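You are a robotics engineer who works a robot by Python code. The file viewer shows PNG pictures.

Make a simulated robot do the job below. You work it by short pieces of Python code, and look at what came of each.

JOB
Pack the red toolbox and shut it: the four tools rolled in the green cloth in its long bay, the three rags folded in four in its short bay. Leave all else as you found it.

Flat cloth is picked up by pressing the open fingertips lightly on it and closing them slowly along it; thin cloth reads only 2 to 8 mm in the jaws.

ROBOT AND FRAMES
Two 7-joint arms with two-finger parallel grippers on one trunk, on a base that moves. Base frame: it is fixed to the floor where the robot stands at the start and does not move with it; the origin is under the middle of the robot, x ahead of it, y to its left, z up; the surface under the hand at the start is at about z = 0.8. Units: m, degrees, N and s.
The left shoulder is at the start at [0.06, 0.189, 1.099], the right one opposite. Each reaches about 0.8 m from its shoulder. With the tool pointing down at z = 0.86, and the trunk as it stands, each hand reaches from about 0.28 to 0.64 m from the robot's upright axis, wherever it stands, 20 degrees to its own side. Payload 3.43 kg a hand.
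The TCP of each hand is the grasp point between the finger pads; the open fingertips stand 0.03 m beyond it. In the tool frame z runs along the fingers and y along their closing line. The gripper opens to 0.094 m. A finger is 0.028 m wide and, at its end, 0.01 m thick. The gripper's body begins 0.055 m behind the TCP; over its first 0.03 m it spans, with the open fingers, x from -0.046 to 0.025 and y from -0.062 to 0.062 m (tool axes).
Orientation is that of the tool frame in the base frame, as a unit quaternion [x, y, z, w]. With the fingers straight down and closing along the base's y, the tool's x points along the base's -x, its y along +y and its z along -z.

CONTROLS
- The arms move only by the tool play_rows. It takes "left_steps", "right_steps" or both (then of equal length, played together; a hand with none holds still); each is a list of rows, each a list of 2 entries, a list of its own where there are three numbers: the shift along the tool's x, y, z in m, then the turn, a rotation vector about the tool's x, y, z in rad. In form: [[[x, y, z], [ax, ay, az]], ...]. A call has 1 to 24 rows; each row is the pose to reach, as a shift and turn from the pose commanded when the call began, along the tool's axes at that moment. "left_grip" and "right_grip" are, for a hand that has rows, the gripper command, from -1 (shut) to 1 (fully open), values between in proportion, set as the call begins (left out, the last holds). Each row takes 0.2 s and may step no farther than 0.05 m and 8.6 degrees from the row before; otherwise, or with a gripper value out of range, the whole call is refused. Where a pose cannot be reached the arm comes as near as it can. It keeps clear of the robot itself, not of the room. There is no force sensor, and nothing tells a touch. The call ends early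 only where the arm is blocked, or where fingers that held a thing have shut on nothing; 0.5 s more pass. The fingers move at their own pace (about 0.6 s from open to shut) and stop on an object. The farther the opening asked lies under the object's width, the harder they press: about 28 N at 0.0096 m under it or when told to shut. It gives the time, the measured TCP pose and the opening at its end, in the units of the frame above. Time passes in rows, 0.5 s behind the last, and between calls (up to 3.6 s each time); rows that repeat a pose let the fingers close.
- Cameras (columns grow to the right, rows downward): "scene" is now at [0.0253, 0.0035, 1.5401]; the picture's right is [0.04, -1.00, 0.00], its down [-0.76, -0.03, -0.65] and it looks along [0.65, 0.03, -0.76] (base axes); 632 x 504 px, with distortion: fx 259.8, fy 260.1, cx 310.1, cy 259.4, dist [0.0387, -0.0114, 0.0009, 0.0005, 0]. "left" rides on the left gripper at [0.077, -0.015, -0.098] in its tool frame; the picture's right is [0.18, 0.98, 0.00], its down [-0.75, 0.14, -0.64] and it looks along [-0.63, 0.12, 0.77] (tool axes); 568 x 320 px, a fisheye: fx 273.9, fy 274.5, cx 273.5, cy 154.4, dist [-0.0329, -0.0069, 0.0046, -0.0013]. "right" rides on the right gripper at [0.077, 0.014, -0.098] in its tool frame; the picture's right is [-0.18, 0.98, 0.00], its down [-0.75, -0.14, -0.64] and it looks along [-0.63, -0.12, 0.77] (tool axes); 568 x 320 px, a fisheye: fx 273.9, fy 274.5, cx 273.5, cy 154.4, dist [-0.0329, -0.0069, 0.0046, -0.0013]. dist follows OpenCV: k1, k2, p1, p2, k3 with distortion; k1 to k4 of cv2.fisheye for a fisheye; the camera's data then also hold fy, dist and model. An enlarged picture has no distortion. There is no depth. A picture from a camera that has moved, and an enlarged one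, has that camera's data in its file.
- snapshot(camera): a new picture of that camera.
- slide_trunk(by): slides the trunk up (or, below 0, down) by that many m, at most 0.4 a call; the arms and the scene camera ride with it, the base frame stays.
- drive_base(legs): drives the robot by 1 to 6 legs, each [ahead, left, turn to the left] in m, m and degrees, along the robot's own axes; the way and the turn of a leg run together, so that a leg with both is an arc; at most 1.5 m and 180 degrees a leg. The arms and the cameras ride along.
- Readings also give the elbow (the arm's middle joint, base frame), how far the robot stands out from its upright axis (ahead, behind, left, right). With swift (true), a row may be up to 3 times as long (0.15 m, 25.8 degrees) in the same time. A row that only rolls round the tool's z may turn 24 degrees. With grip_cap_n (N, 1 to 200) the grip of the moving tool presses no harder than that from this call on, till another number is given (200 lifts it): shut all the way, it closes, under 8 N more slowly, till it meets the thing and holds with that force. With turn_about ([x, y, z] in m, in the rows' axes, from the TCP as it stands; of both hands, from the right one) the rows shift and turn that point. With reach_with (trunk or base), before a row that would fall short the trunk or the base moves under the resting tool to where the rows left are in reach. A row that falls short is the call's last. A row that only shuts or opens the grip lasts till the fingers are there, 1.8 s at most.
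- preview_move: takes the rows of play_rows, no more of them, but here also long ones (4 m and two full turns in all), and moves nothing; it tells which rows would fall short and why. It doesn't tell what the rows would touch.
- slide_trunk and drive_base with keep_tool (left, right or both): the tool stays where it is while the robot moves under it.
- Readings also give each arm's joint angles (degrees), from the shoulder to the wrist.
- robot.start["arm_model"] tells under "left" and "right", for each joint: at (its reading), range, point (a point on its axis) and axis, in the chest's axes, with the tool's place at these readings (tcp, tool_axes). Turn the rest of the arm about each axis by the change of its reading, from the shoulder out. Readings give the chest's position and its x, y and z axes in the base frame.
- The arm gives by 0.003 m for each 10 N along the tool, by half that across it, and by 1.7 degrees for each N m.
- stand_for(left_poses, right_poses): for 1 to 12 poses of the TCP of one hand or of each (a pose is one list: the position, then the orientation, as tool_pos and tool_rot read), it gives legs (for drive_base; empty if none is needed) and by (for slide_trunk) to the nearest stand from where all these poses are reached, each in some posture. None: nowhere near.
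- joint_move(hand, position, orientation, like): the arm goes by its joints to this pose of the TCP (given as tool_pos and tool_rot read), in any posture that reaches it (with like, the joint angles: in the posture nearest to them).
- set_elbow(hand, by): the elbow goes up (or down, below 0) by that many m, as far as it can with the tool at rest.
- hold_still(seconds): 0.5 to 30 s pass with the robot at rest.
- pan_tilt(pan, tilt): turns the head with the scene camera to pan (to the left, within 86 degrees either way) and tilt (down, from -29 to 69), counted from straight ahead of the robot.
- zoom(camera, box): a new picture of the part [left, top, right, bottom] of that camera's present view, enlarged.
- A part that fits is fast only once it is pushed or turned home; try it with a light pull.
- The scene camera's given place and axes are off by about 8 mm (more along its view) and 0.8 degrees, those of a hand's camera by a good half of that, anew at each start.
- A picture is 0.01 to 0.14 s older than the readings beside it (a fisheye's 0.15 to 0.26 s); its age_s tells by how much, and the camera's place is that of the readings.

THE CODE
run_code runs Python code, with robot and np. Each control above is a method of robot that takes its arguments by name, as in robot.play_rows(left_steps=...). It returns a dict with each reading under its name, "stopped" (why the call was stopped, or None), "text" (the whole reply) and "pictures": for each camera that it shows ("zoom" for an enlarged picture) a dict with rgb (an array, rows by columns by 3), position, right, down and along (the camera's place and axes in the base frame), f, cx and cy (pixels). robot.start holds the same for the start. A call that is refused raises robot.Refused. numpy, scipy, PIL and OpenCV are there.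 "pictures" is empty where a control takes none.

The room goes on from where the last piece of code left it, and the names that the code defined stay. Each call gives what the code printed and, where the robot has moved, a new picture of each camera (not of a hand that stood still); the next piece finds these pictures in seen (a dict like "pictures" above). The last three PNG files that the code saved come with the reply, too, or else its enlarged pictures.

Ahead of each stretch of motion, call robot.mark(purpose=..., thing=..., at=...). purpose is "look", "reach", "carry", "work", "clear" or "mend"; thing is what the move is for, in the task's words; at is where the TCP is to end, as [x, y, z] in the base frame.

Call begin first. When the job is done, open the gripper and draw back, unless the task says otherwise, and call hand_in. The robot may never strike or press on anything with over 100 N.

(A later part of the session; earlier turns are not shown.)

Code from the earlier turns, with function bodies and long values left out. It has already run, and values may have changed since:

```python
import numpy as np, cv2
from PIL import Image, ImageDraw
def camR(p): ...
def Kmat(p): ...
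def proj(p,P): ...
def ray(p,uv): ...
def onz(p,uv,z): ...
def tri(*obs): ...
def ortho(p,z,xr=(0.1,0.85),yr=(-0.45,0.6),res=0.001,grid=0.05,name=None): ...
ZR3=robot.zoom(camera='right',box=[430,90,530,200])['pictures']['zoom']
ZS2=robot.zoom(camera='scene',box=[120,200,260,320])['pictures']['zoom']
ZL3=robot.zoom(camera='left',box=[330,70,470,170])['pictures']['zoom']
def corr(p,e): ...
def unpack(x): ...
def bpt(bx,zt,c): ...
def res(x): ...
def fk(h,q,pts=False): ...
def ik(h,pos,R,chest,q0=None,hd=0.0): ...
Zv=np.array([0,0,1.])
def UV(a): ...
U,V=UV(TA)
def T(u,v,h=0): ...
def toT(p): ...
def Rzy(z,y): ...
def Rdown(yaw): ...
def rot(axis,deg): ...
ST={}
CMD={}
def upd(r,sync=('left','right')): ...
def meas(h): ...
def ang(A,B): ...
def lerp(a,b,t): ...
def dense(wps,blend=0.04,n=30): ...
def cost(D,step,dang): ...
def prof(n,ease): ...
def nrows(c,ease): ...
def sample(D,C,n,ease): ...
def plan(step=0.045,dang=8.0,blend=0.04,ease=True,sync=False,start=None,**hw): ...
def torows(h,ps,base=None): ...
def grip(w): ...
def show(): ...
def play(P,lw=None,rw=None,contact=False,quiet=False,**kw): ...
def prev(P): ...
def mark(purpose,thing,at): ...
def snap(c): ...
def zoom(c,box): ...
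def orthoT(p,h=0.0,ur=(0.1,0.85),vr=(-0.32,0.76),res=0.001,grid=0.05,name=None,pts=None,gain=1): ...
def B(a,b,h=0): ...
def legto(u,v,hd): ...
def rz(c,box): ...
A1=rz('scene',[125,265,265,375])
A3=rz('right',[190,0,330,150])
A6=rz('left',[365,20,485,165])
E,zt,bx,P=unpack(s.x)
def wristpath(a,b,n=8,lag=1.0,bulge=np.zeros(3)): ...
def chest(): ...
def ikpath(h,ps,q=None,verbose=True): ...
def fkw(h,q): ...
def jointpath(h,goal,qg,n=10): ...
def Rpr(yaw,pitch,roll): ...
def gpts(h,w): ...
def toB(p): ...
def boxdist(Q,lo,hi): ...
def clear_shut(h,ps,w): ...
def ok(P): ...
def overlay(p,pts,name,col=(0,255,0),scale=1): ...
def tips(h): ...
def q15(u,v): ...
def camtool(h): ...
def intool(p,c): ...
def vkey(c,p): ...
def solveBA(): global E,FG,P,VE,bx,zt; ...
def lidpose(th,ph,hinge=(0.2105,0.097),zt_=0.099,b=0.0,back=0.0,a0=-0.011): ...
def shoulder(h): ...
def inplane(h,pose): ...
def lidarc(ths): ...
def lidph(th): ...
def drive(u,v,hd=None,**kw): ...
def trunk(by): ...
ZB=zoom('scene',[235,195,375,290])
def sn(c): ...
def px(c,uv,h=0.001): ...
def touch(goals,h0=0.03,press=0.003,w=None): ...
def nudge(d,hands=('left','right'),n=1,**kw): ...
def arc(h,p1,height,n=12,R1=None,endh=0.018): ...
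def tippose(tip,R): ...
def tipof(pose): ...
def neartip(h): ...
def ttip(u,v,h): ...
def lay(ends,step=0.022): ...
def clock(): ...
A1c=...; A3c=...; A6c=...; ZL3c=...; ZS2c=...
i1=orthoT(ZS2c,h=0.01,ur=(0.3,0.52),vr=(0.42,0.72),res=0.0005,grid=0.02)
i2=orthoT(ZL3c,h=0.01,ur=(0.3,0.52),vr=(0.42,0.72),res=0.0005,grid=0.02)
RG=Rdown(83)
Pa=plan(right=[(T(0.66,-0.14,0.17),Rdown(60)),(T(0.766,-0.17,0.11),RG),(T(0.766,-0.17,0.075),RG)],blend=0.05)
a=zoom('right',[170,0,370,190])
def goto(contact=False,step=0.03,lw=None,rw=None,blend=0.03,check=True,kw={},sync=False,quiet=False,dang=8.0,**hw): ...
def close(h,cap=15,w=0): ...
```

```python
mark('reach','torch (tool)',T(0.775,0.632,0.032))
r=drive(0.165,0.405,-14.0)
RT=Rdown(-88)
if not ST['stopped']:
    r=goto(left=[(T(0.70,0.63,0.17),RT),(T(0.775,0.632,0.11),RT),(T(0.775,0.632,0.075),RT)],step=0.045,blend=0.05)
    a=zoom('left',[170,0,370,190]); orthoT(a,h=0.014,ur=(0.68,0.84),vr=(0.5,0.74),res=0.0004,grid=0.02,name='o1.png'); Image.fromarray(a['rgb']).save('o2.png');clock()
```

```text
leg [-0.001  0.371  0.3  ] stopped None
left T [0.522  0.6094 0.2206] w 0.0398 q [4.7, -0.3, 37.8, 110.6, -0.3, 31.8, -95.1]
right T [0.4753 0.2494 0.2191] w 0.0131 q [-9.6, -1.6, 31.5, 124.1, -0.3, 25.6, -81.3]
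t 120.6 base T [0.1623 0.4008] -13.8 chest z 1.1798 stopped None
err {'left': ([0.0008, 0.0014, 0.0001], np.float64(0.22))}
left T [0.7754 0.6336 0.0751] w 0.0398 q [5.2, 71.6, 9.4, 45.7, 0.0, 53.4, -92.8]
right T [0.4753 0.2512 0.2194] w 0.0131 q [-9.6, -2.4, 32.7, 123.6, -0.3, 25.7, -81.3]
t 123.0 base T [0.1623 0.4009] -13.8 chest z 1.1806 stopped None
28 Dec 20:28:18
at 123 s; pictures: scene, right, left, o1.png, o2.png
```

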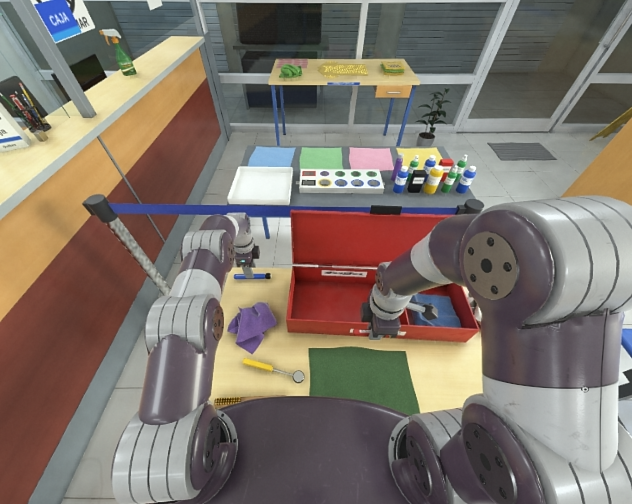

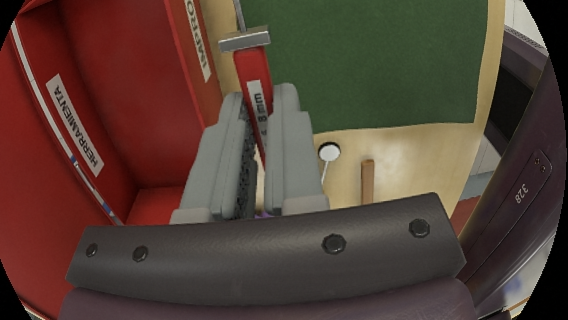

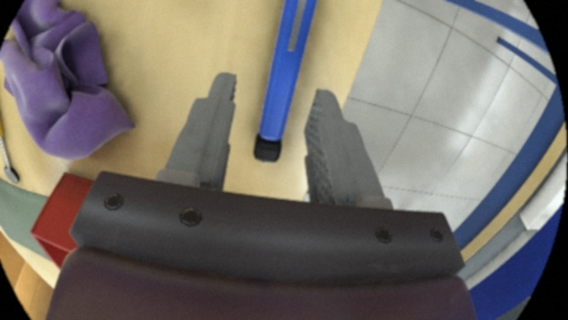

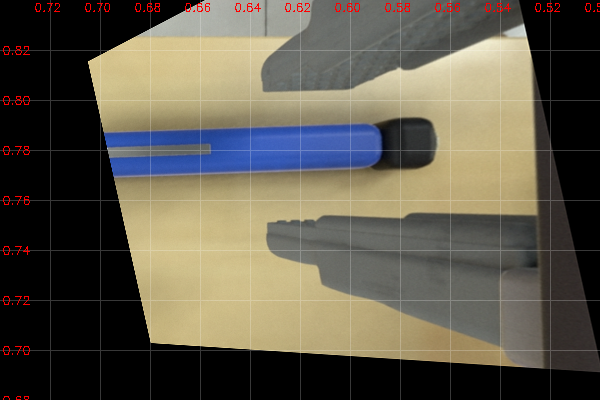

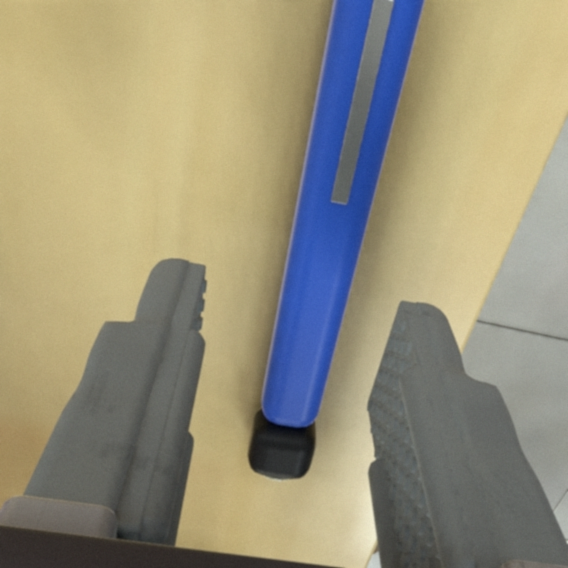

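```python
r=goto(left=[(T(0.779,0.632,0.055),RT),(T(0.779,0.632,0.0315),RT)],step=0.015,contact=True,blend=0.01)
r=close('left',15)
if 0.012<ST['left_width']<0.025:
    mark('carry','torch (tool)',T(0.367,0.286,0.035))
    r=goto(left=[(T(0.77,0.63,0.09),RT),(T(0.70,0.60,0.17),RT),(T(0.56,0.55,0.2),Rdown(-90))],step=0.045,blend=0.05)
    r=drive(-0.08,0.29,-13.3)
    c=zoom('scene',[130,250,420,410]); orthoT(c,ur=(0.1,0.6),vr=(0.05,0.76),res=0.0007,name='o1.png')
clock()
```

```text
err {'left': ([0.0, -0.0, -0.0003], np.float64(0.31))}
left T [0.779  0.632  0.0312] w 0.0398 q [5.0, 79.8, 7.8, 39.8, 0.0, 52.3, -92.1]
right T [0.4755 0.2512 0.2194] w 0.0131 q [-9.6, -2.4, 32.7, 123.6, -0.3, 25.7, -81.3]
t 124.2 base T [0.1623 0.4009] -13.8 chest z 1.1806 stopped None
err {'left': ([-0.0002, 0.0003, -0.0006], np.float64(0.29))}
left T [0.7787 0.6322 0.0309] w 0.0175 q [5.0, 79.9, 7.8, 39.7, 0.1, 52.4, -92.2]
right T [0.4756 0.2512 0.2193] w 0.0131 q [-9.6, -2.4, 32.7, 123.6, -0.3, 25.7, -81.3]
t 126.4 base T [0.1623 0.4009] -13.8 chest z 1.1806 stopped None
err {'left': ([-0.0012, -0.0001, -0.0002], np.float64(0.48))}
left T [0.5589 0.5496 0.1998] w 0.0175 q [-6.0, 11.7, 31.9, 105.9, 0.6, 30.2, -83.6]
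right T [0.4756 0.2509 0.2193] w 0.0131 q [-9.6, -2.2, 32.7, 123.4, -0.3, 25.8, -81.4]
t 128.7 base T [0.1623 0.4009] -13.8 chest z 1.1806 stopped None
leg [-0.242 -0.112  0.5  ] stopped None
left T [0.3111 0.4399 0.2007] w 0.0175 q [-6.0, 11.6, 31.9, 106.1, 0.6, 30.2, -83.6]
right T [0.2301 0.1406 0.2195] w 0.0131 q [-9.6, -2.3, 32.7, 123.5, -0.3, 25.8, -81.4]
t 131.0 base T [-0.0804  0.2842] -13.4 chest z 1.1806 stopped None
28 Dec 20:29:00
at 131 s; pictures: scene, right, left, o1.png
```

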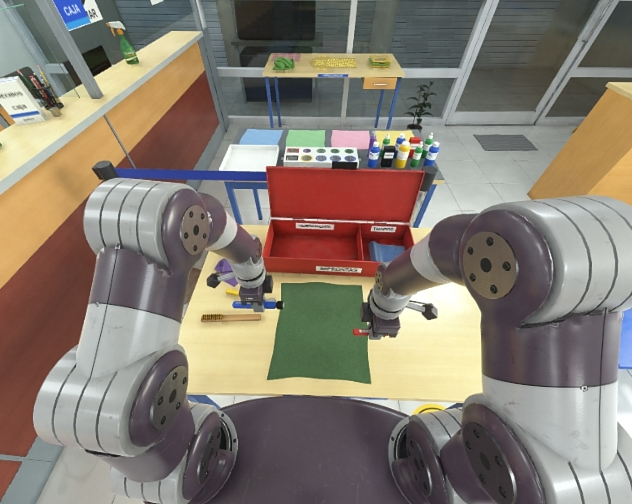

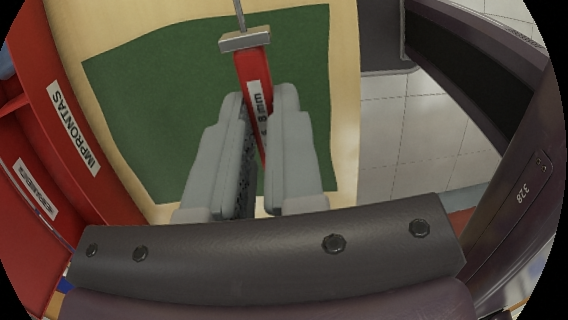

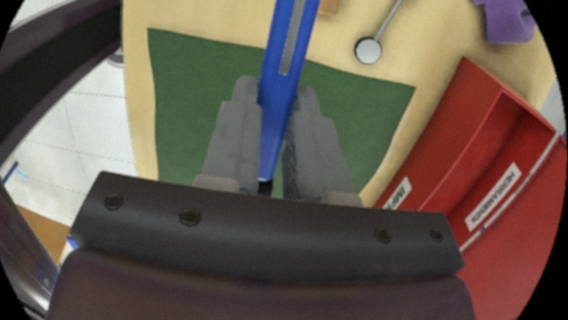

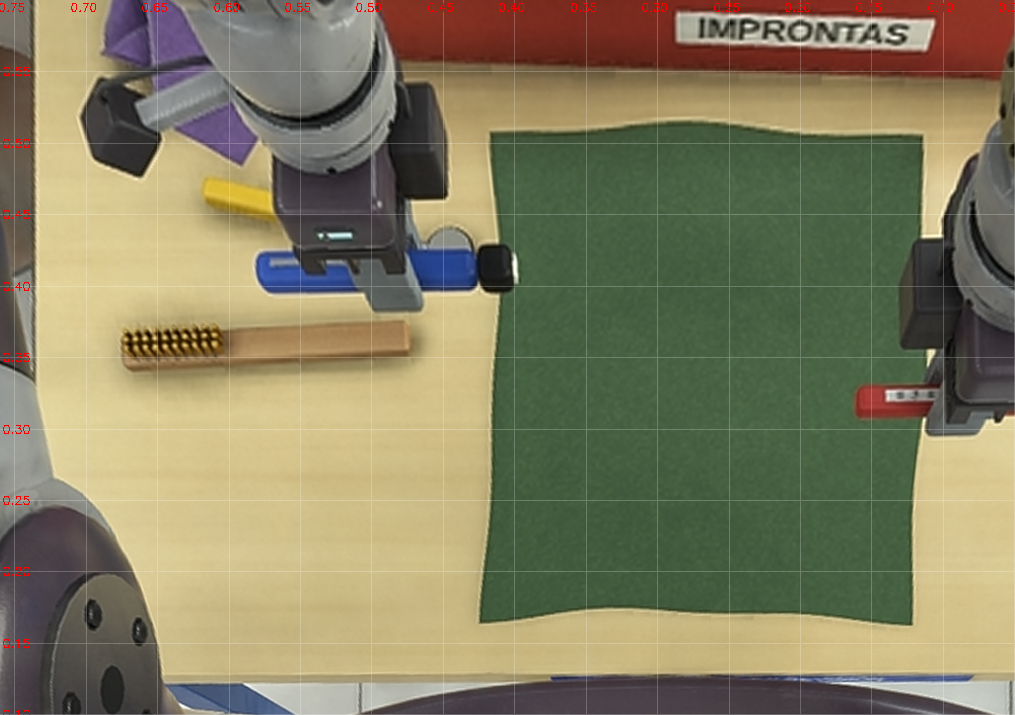

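```python
show()
RL=Rdown(-90); RR=Rdown(90)
mark('carry','torch (tool)',T(0.370,0.288,0.032))
r=goto(left=[(T(0.368,0.30,0.085),RL),(T(0.370,0.288,0.055),RL),(T(0.370,0.288,0.032),RL)],right=[(T(0.30,0.06,0.16),RR)],step=0.035,blend=0.03,contact=True)
mark('clear','torch (tool)',T(0.370,0.288,0.075))
r=play({'left':[CMD['left']]},lw=0.042,contact=True,quiet=True)
RBr=Rdown(-87)
mark('reach','brush (tool)',T(0.357,0.567,0.032))
r=goto(left=[(T(0.370,0.292,0.085),RL),(T(0.357,0.555,0.095),RBr),(T(0.357,0.567,0.065),RBr)],step=0.045,blend=0.025)
a=zoom('left',[170,0,370,190]); i1=orthoT(a,h=0.012,ur=(0.30,0.48),vr=(0.42,0.68),res=0.0004,grid=0.02,name='o1.png')
c=zoom('scene',[260,270,385,390]); orthoT(c,h=0.009,ur=(0.3,0.53),vr=(0.1,0.44),res=0.0004,grid=0.02,name='o2.png'); clock()
```

```text
left T [0.3111 0.4399 0.2007] w 0.0175 q [-6.0, 11.6, 31.9, 106.1, 0.6, 30.2, -83.6]
right T [0.2301 0.1406 0.2195] w 0.0131 q [-9.6, -2.3, 32.7, 123.5, -0.3, 25.8, -81.4]
t 131.0 base T [-0.0804  0.2842] -13.4 chest z 1.1806 stopped None
err {'left': ([0.001, -0.0003, -0.0003], np.float64(0.25)), 'right': ([0.0004, 0.0012, -0.0004], np.float64(0.24))}
left T [0.371  0.288  0.0317] w 0.0175 q [-25.5, 50.7, 30.1, 73.4, 0.2, 25.8, -64.3]
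right T [0.3001 0.0613 0.1596] w 0.0131 q [6.4, 15.7, 34.4, 107.3, -0.7, 22.4, -95.9]
t 133.9 base T [-0.0805  0.2842] -13.4 chest z 1.1806 stopped None
err {'left': ([0.002, 0.0003, -0.0007], np.float64(0.07))}
left T [0.3589 0.5678 0.0643] w 0.0423 q [13.6, 38.4, 35.1, 85.7, 0.0, 20.7, -100.3]
right T [0.3002 0.0616 0.1601] w 0.0131 q [6.5, 15.7, 34.4, 107.3, -0.7, 22.5, -96.1]
t 137.4 base T [-0.0805  0.2842] -13.4 chest z 1.1804 stopped None
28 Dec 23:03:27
at 137 s; pictures: scene, right, left, o1.png, o2.png
```

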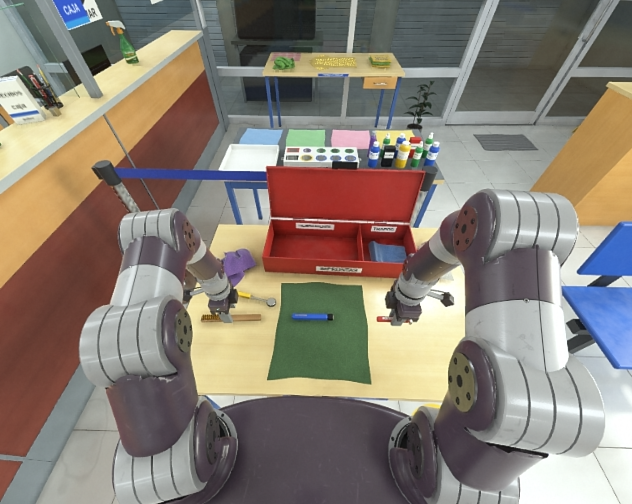

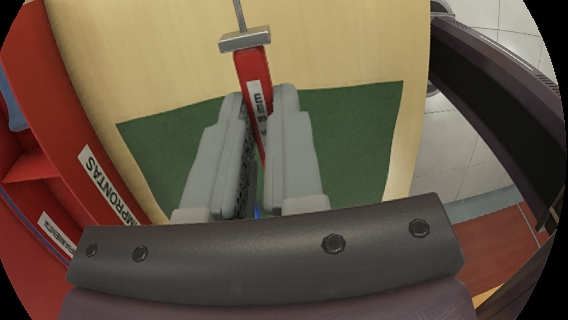

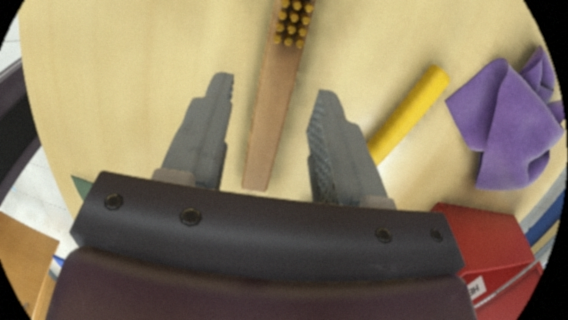

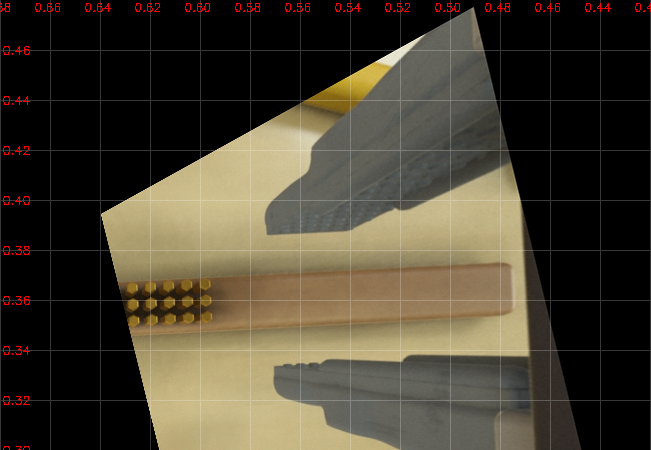

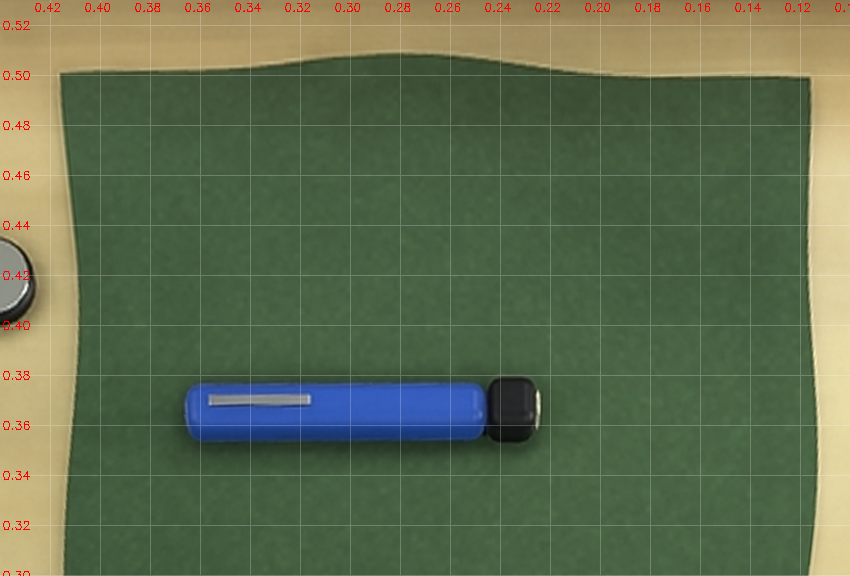

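```python
r=goto(left=[(T(0.360,0.570,0.033),RBr)],step=0.015,contact=True,quiet=True)
r=close('left',15)
if 0.014<ST['left_width']<0.026:
    w=ST['left_width']
    mark('carry','brush (tool)',T(0.4035,0.264,0.034))
    r=goto(left=[(T(0.362,0.565,0.09),RBr),(T(0.4035,0.27,0.095),RL),(T(0.4035,0.264,0.058),RL)],step=0.045,blend=0.03,quiet=True)
    r=goto(left=[(T(0.4035,0.264,0.0342),RL)],step=0.012,contact=True)
    mark('clear','brush (tool)',T(0.4035,0.264,0.08))
    r=play({'left':[CMD['left']]},lw=w+0.005,contact=True,quiet=True)
    RM=Rdown(-90-12.5)
    mark('reach','inspection mirror (tool)',T(0.445,0.537,0.032))
    r=goto(left=[(T(0.4035,0.264,0.07),RL)],step=0.02,quiet=True)
    r=goto(left=[(T(0.41,0.30,0.10),RL),(T(0.445,0.525,0.095),RM),(T(0.445,0.537,0.065),RM)],step=0.045,blend=0.025,lw=0.04)
    a=zoom('left',[170,0,370,190]); i1=orthoT(a,h=0.012,ur=(0.38,0.52),vr=(0.40,0.66),res=0.0004,grid=0.02,name='o1.png')
    c=zoom('scene',[260,270,385,390]); orthoT(c,h=0.009,ur=(0.3,0.53),vr=(0.1,0.44),res=0.0004,grid=0.02,name='o2.png'); clock()
```

```text
err {'left': ([-0.001, 0.0006, -0.0004], np.float64(0.14))}
left T [0.3589 0.5704 0.0326] w 0.0214 q [14.0, 43.5, 35.8, 82.3, 0.3, 18.1, -101.0]
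right T [0.3001 0.0616 0.1601] w 0.0131 q [6.5, 15.7, 34.4, 107.3, -0.7, 22.5, -96.1]
t 140.1 base T [-0.0805  0.2842] -13.4 chest z 1.1804 stopped None
err {'left': ([-0.0005, 0.0004, 0.0002], np.float64(0.38))}
left T [0.4029 0.2643 0.0344] w 0.0214 q [-26.6, 57.0, 25.2, 64.5, -0.2, 32.9, -63.4]
right T [0.3    0.0606 0.1598] w 0.0131 q [6.5, 15.7, 34.4, 107.3, -0.7, 22.5, -96.1]
t 144.0 base T [-0.0805  0.2842] -13.4 chest z 1.1805 stopped None
err {'left': ([-0.0002, -0.0002, -0.0001], np.float64(0.13))}
left T [0.4449 0.5367 0.0649] w 0.0403 q [7.5, 51.3, 25.9, 68.3, 0.2, 34.3, -110.0]
right T [0.3002 0.0614 0.1599] w 0.0131 q [6.5, 15.7, 34.4, 107.3, -0.7, 22.5, -96.1]
t 148.1 base T [-0.0805  0.2842] -13.3 chest z 1.1805 stopped None
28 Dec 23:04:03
at 148 s; pictures: scene, left, o1.png, o2.png
```

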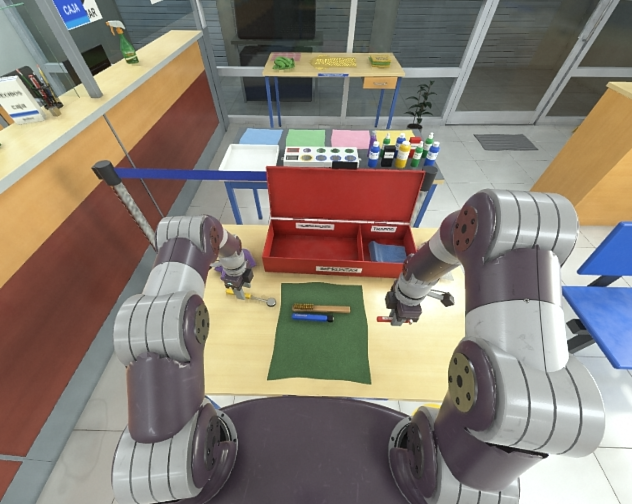

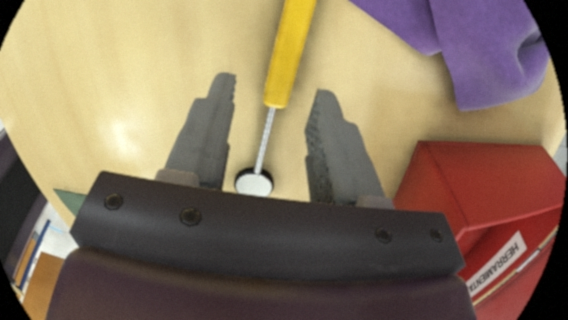

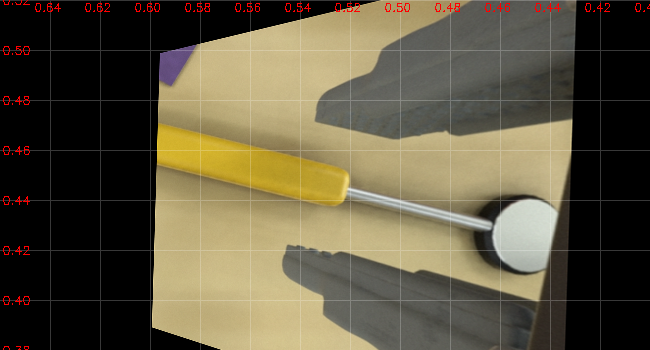

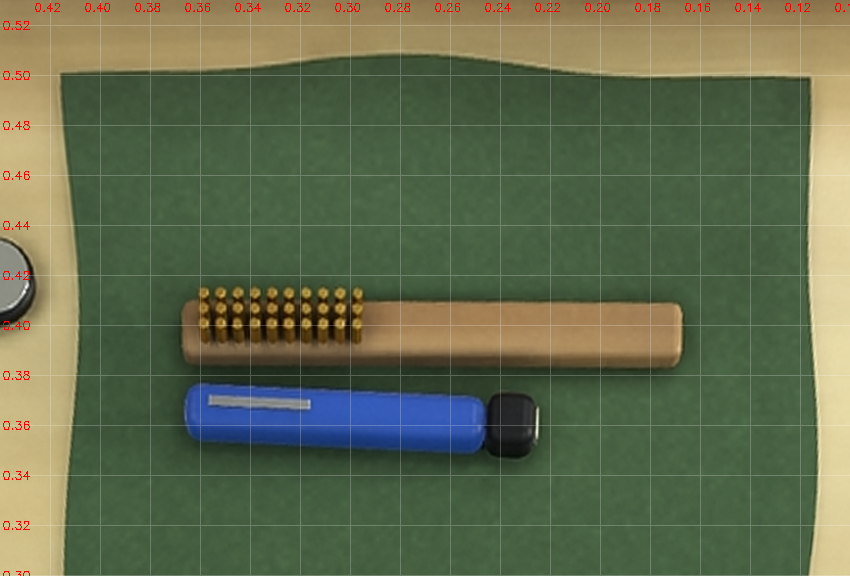

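```python
RM=Rdown(-90-13.5)
r=goto(left=[(T(0.449,0.539,0.0325),RM)],step=0.015,contact=True,quiet=True)
r=close('left',15)
if 0.010<ST['left_width']<0.02:
    w=ST['left_width']; RM2=Rdown(-91)
    mark('carry','inspection mirror (tool)',T(0.385,0.273,0.049))
    r=goto(left=[(T(0.447,0.535,0.10),RM),(T(0.385,0.28,0.10),RM2),(T(0.385,0.273,0.07),RM2)],step=0.045,blend=0.03,quiet=True)
    r=goto(left=[(T(0.385,0.273,0.049),RM2)],step=0.010,contact=True)
    a=zoom('left',[190,0,370,190]); c=zoom('scene',[280,285,370,345])
```

```text
err {'left': ([0.0003, 0.0002, 0.0001], np.float64(0.29))}
left T [0.4493 0.5393 0.0326] w 0.0154 q [7.7, 57.5, 25.2, 63.8, 0.2, 33.6, -111.1]
right T [0.3002 0.0613 0.16  ] w 0.0131 q [6.5, 15.7, 34.4, 107.3, -0.7, 22.5, -96.1]
t 150.9 base T [-0.0805  0.2842] -13.4 chest z 1.1805 stopped None
err {'left': ([0.0001, -0.0001, 0.0015], np.float64(0.41))}
left T [0.3851 0.2729 0.0505] w 0.0154 q [-26.6, 50.9, 28.2, 70.0, -0.5, 31.1, -63.8]
right T [0.2999 0.0607 0.1599] w 0.0131 q [6.5, 15.7, 34.4, 107.3, -0.7, 22.5, -96.1]
t 154.8 base T [-0.0805  0.2842] -13.3 chest z 1.1807 stopped None
at 155 s; pictures: scene, left, 304_zoom.png, 305_zoom.png
```

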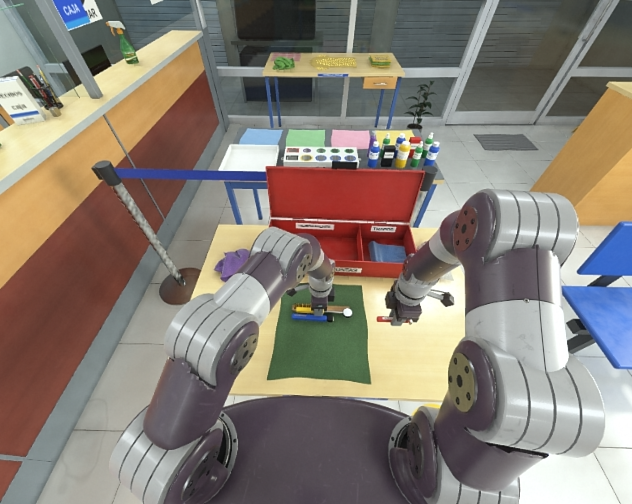

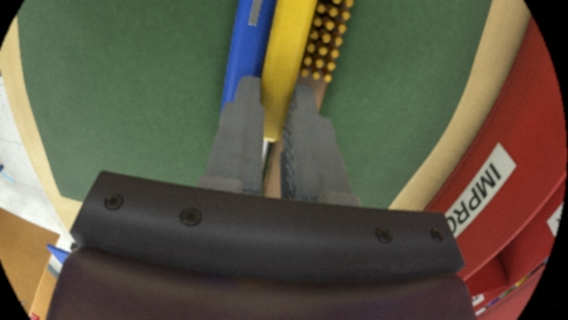

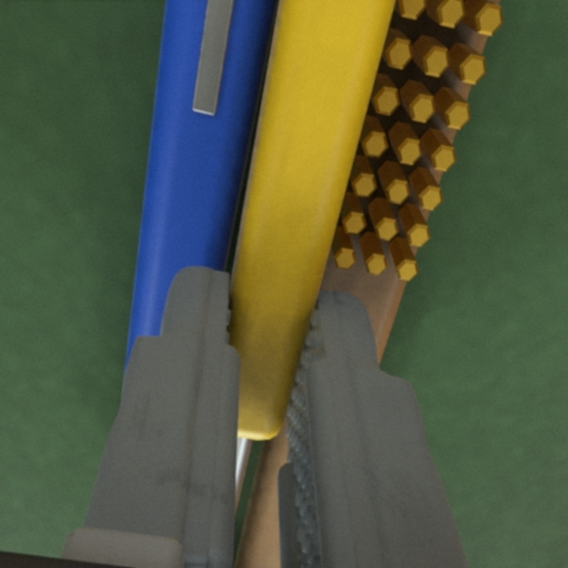

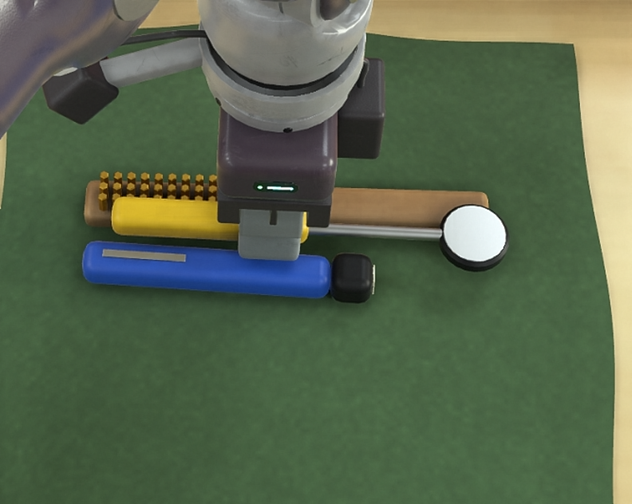

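```python
mark('clear','inspection mirror (tool)',T(0.44,0.42,0.11))
r=play({'left':[(CMD['left'][0]+Zv*0.002,CMD['left'][1])]},lw=0.026,contact=True,quiet=True)
r=goto(left=[(T(0.385,0.275,0.095),RL),(T(0.44,0.43,0.11),RL)],step=0.04,blend=0.02,quiet=True)
c=zoom('scene',[280,285,370,345]); orthoT(c,h=0.013,ur=(0.33,0.45),vr=(0.14,0.39),res=0.0003,grid=0.02,name='o1.png'); Image.fromarray(c['rgb']).save('o2.png')
```

```text
at 157 s; pictures: scene, left, o1.png, o2.png
```

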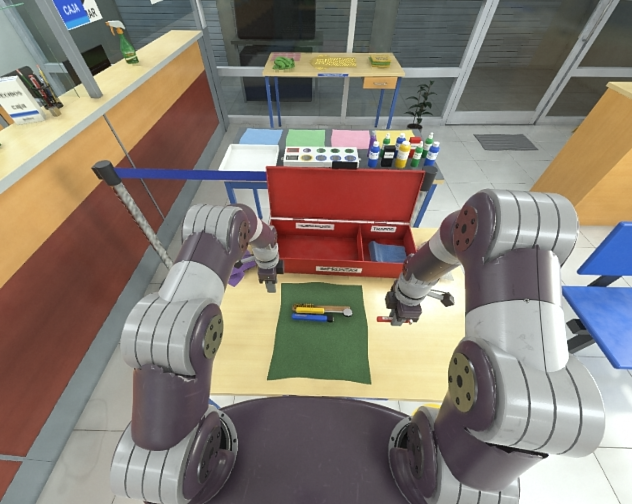

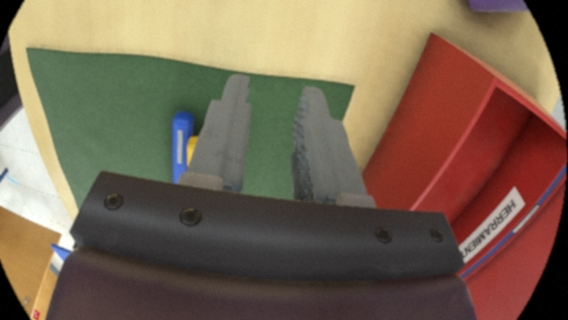

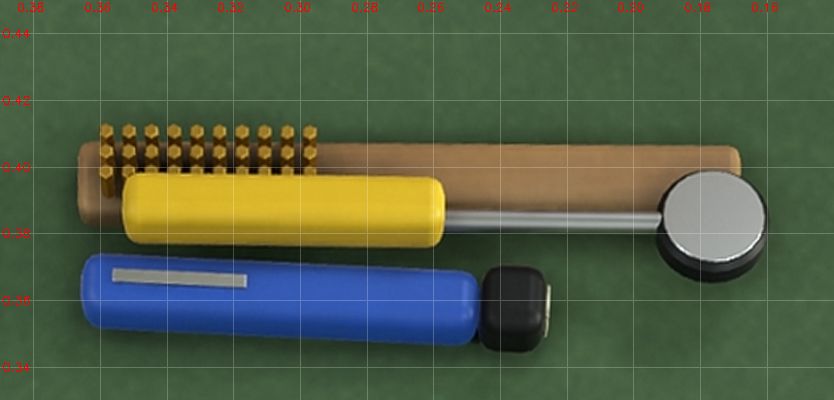

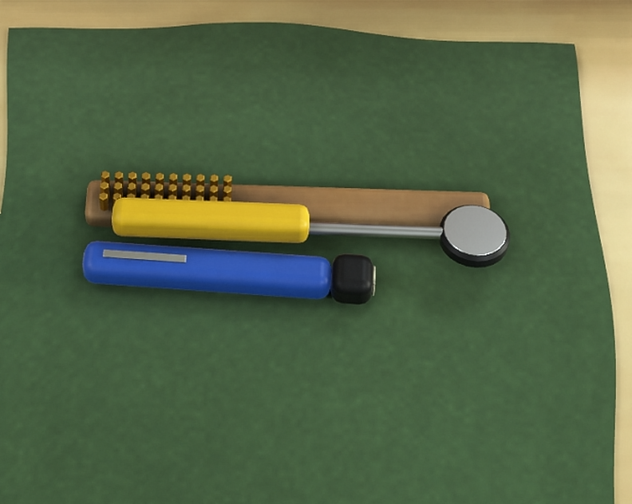

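```python
mark('carry','depth gauge (tool)',T(0.402,0.24,0.05))
r=goto(right=[(T(0.402,0.225,0.11),RR),(T(0.402,0.24,0.08),RR)],step=0.04,blend=0.02)
a=zoom('right',[170,0,370,190]); b=zoom('left',[130,90,260,200]); c=zoom('scene',[280,285,370,345])
```

```text
err {'right': ([0.0006, 0.0004, -0.0003], np.float64(0.24))}
left T [0.4398 0.4307 0.1097] w 0.0262 q [-5.7, 43.7, 26.2, 73.0, -0.1, 36.9, -84.1]
right T [0.4025 0.2405 0.0797] w 0.0131 q [-18.6, 45.8, 26.8, 76.1, -0.4, 31.3, -71.3]
t 159.7 base T [-0.0805  0.2842] -13.3 chest z 1.1804 stopped None
at 160 s; pictures: scene, right, 314_zoom.png, 315_zoom.png, 316_zoom.png
```

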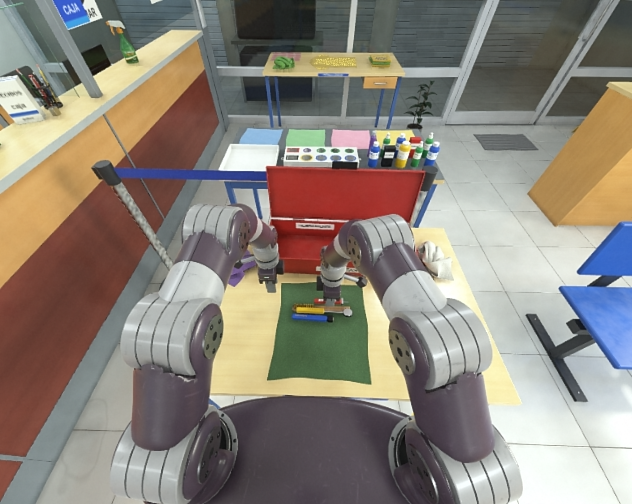

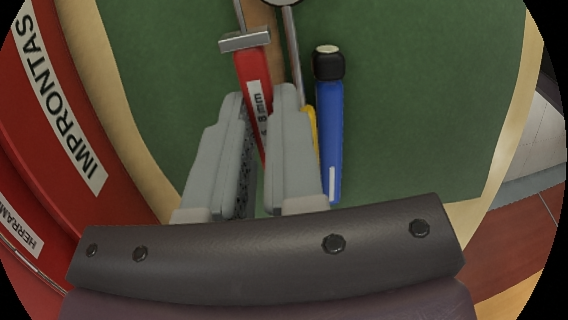

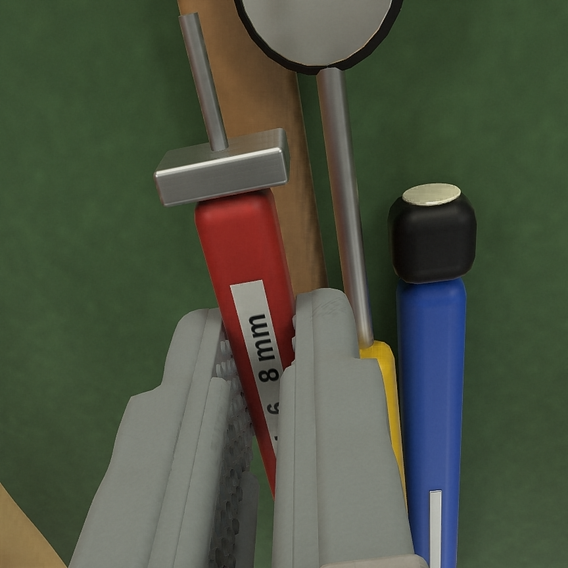

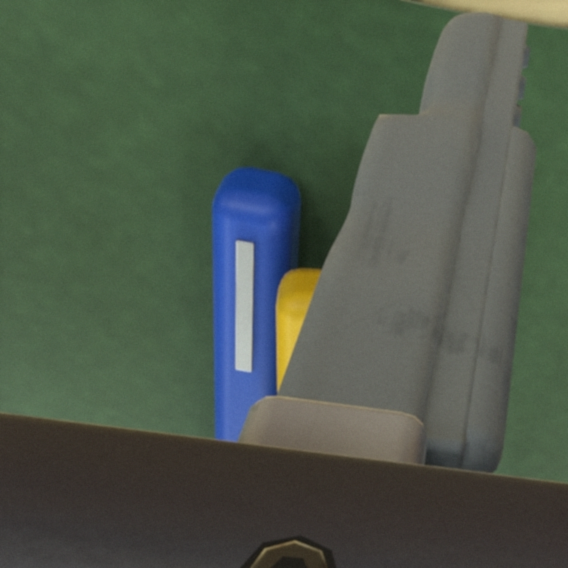

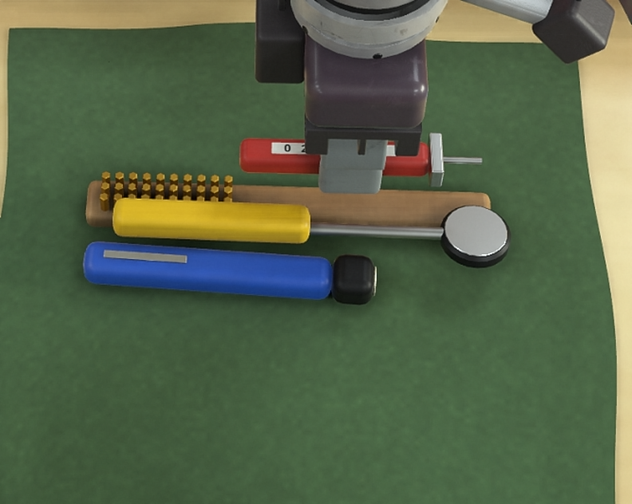

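```python
for n,(ua,uc) in dict(stemL=((366,343),(310,229)),stemR=((329,70),(442,232)),lens=((432,194),(376,280)),pin=((188,14),(482,160))).items():
    X,e=tri((a,ua),(c,uc)); print(n,toT(X),e)
print('brush near edge',px(a,[(297,80),(326,285)],0.013),'far edge',px(a,[(203,10),(226,130)],0.013))
print('head far edge',px(a,(236,5),0.024))
```

```text
stemL [0.3808 0.2577 0.0201] [0.0011, 0.0011]
stemR [0.3815 0.1937 0.0181] [0.0008, 0.0008]
lens [0.3602 0.2258 0.0087] [0.001, 0.001]
pin [0.4023 0.177  0.0514] [0.001, 0.001]
brush near edge [[0.3889 0.1959 0.013 ]
 [0.3899 0.2436 0.013 ]] far edge [[0.4056 0.1801 0.013 ]
 [0.4065 0.2027 0.013 ]]
head far edge [0.3977 0.1798 0.024 ]
at 160 s; pictures: none, as the robot has not moved
```

```python
RG2=Rdown(91.5)
r=goto(right=[(T(0.401,0.240,0.047),RG2)],step=0.010,contact=True)
mark('clear','depth gauge (tool)',T(0.401,0.24,0.09))
r=play({'right':[CMD['right']]},rw=0.0185,contact=True,quiet=True)
r=goto(right=[(T(0.401,0.240,0.08),RG2)],step=0.018,quiet=True)
mark('reach','green cloth far corners',T(0.485,0.39,0.03))
r=goto(right=[(T(0.43,0.19,0.095),RR),(T(0.485,0.142,0.075),RR),(T(0.486,0.142,0.055),RR)],left=[(T(0.485,0.395,0.08),RL),(T(0.487,0.392,0.055),RL)],step=0.035,blend=0.02,lw=0.032,rw=0.032)
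c=zoom('scene',[270,275,380,355]); orthoT(c,h=0.013,ur=(0.3,0.53),vr=(0.1,0.44),res=0.0004,grid=0.02,name='o1.png'); Image.fromarray(c['rgb']).save('o2.png'); clock()
```

```text
err {'right': ([-0.0005, 0.0001, -0.0002], np.float64(0.17))}
left T [0.4399 0.4307 0.1096] w 0.0262 q [-5.7, 43.7, 26.2, 73.1, -0.1, 36.9, -84.1]
right T [0.4005 0.24   0.0468] w 0.0131 q [-18.6, 50.2, 27.8, 73.7, -0.2, 28.1, -72.9]
t 161.1 base T [-0.0805  0.2842] -13.4 chest z 1.1804 stopped None
err {'right': ([-0.0007, -0.0009, -0.0001], np.float64(0.06)), 'left': ([0.0002, 0.0, -0.0004], np.float64(0.15))}
left T [0.4872 0.3921 0.0546] w 0.0322 q [-9.4, 62.8, 19.1, 55.1, 0.0, 43.0, -80.5]
right T [0.4855 0.141  0.0549] w 0.0322 q [-4.9, 61.9, 18.5, 58.2, 0.0, 41.3, -85.4]
t 164.3 base T [-0.0805  0.2842] -13.4 chest z 1.1806 stopped None
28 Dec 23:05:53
at 164 s; pictures: scene, right, left, o1.png, o2.png
```

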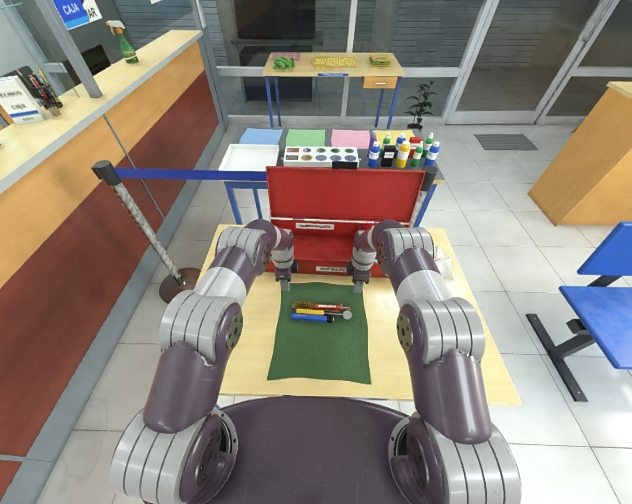

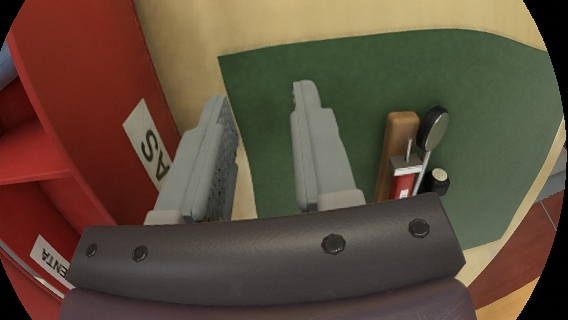

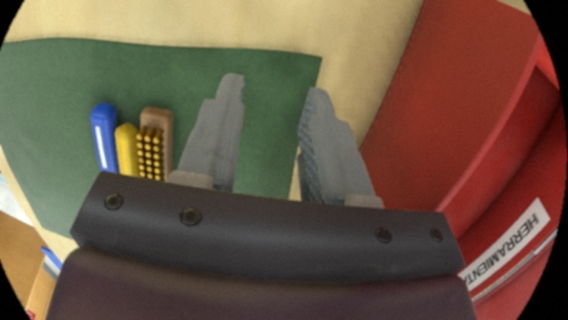

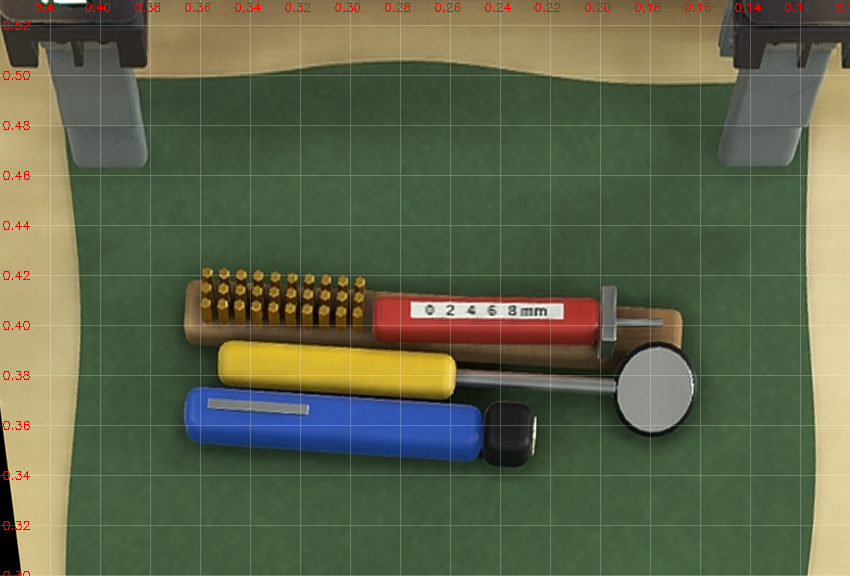

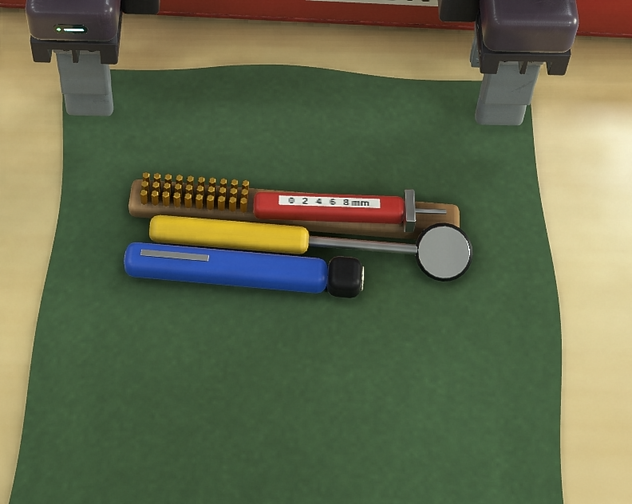

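```python
print(px('right',[(218,56),(240,130)]),px('left',[(321,57),(303,130)]))
el=px('left',(321,57))[0]; er=px('right',(218,56))[0]
ul=el-0.005-0.016; ur_=er-0.005-0.016
r=touch({'left':(ul,0.393,RL),'right':(ur_,0.138,RR)},press=0.004)
```

```text
[[0.5079 0.1146 0.001 ]
 [0.5081 0.167  0.001 ]] [[0.5104 0.4167 0.001 ]
 [0.5125 0.3637 0.001 ]]
err {'left': ([-0.0004, 0.0001, 0.0039], np.float64(0.19)), 'right': ([-0.0, 0.001, 0.0042], np.float64(0.17))}
left T [0.489  0.393  0.0299] w 0.0322 q [-9.2, 67.9, 18.1, 51.4, -0.1, 42.4, -80.6]
right T [0.4867 0.139  0.0302] w 0.0322 q [-4.6, 66.6, 17.9, 54.8, -0.1, 40.4, -85.6]
t 165.4 base T [-0.0805  0.2842] -13.3 chest z 1.1809 stopped None
at 165 s; pictures: scene, right, left
```

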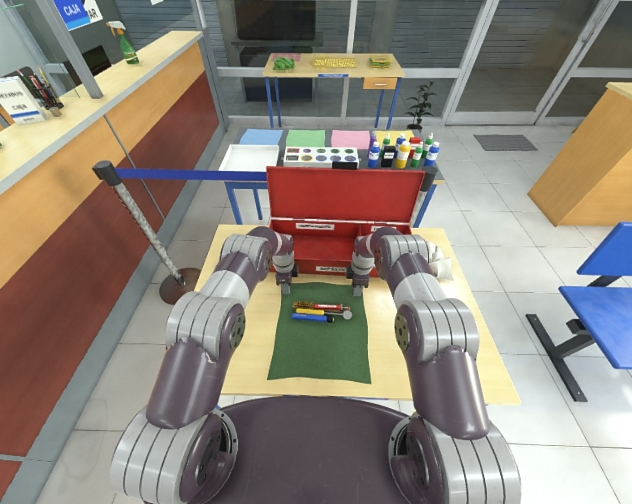

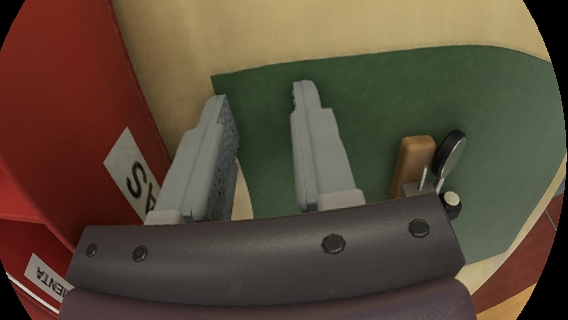

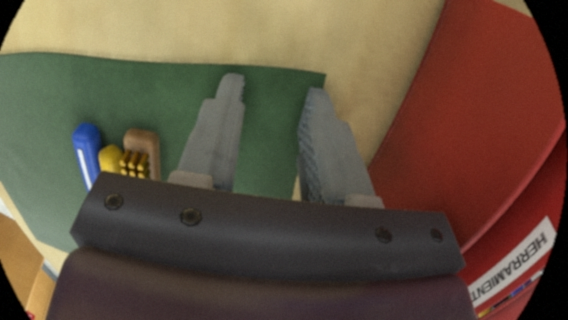

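```python
mark('work','green cloth, first turn of the roll',T(0.366,0.39,0.06))
Pa={h:[(CMD[h][0]+Zv*0.002-U*d,CMD[h][1]) for d in (0,0.002,0.004,0.006,0.008,0.010,0.012,0.013)] for h in('left','right')}
r=play(Pa,lw=0,rw=0,grip_cap_n=7.5,contact=True)
a=zoom('right',[180,20,380,200]); b=zoom('left',[170,20,370,200]); c=zoom('scene',[270,275,380,355])
```

```text
err {'left': ([-0.0, -0.0005, 0.0019], np.float64(0.46)), 'right': ([0.0008, 0.0008, 0.0024], np.float64(0.43))}
left T [0.4765 0.3925 0.0299] w 0.0021 q [-9.4, 63.9, 21.1, 55.8, 0.4, 38.7, -80.6]
right T [0.4746 0.139  0.0304] w 0.0039 q [-4.7, 63.1, 20.4, 58.8, 0.0, 37.3, -85.1]
t 167.6 base T [-0.0805  0.2842] -13.4 chest z 1.1807 stopped None
at 168 s; pictures: scene, right, left, 330_zoom.png, 331_zoom.png, 332_zoom.png
```

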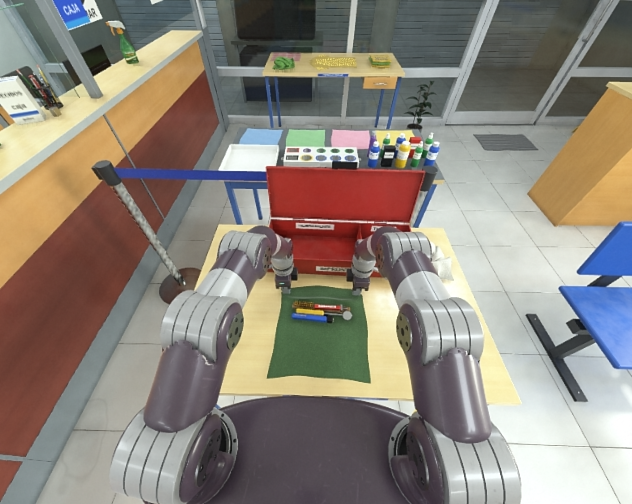

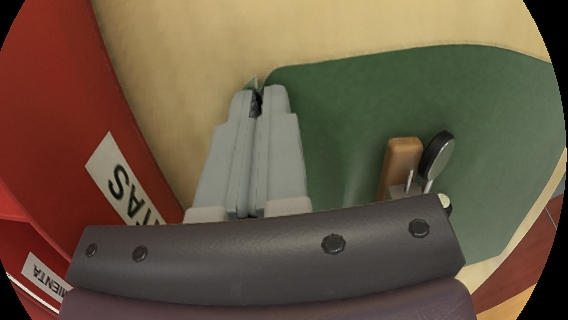

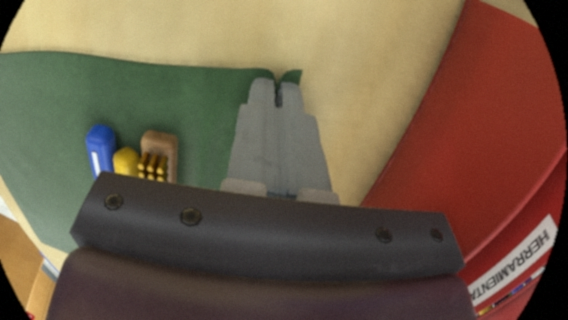

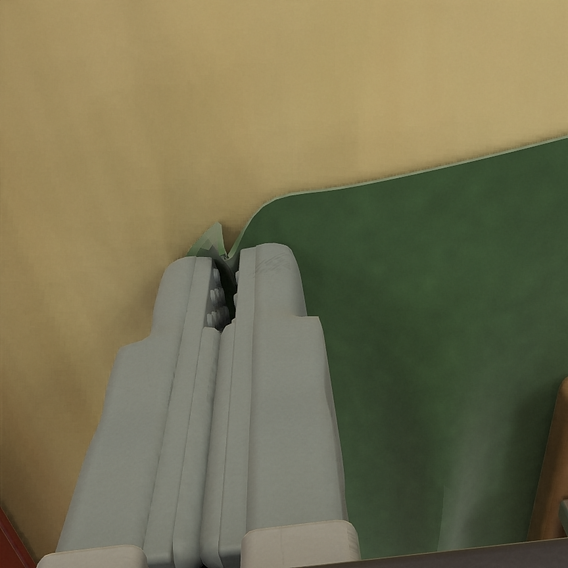

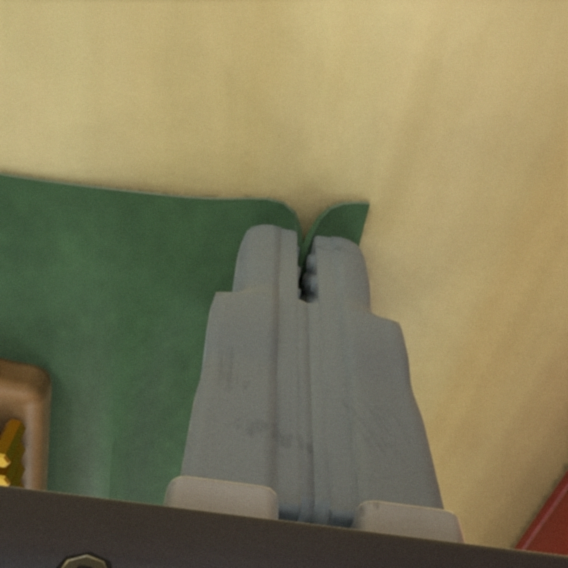

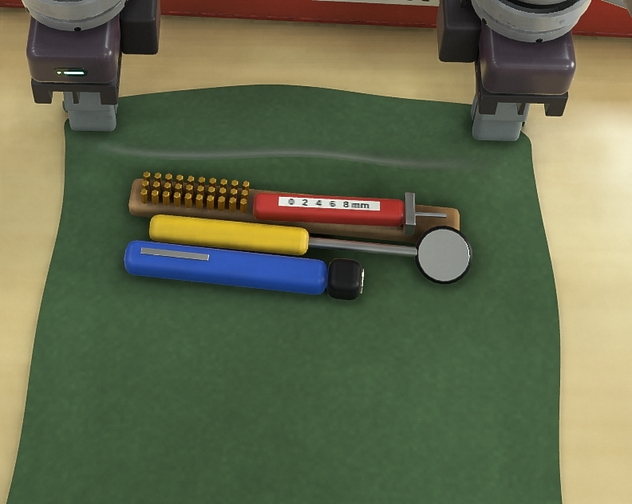

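```python
show()
def fl(v,R,du): return [(T(u+du,v,h+0.03),R) for u,h in((0.468,0.025),(0.445,0.05),(0.415,0.058),(0.39,0.047),(0.377,0.032))]
r=goto(left=fl(0.393,RL,0.002),right=fl(0.138,RR,-0.004),step=0.018,blend=0.015,sync=True,lw=0,rw=0,kw=dict(grip_cap_n=15))
a=zoom('right',[140,0,400,200]); b=zoom('left',[140,0,400,200]); c=zoom('scene',[265,275,385,365]); clock()
```

```text
left T [0.4765 0.3925 0.0299] w 0.0021 q [-9.4, 63.9, 21.1, 55.8, 0.4, 38.7, -80.6]
right T [0.4746 0.139  0.0304] w 0.0039 q [-4.7, 63.1, 20.4, 58.8, 0.0, 37.3, -85.1]
t 167.6 base T [-0.0805  0.2842] -13.4 chest z 1.1807 stopped None
err {'left': ([-0.0005, -0.0006, 0.0001], np.float64(0.26)), 'right': ([0.0006, 0.0009, -0.0003], np.float64(0.5))}
left T [0.3786 0.3923 0.0621] w 0.0023 q [-11.8, 40.7, 34.4, 81.1, 0.3, 23.6, -78.2]
right T [0.3733 0.139  0.0617] w 0.0023 q [-5.8, 40.2, 33.6, 84.6, 0.4, 21.8, -84.4]
t 170.0 base T [-0.0805  0.2842] -13.4 chest z 1.1807 stopped None
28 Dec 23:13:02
at 170 s; pictures: scene, right, left, 336_zoom.png, 337_zoom.png, 338_zoom.png
```

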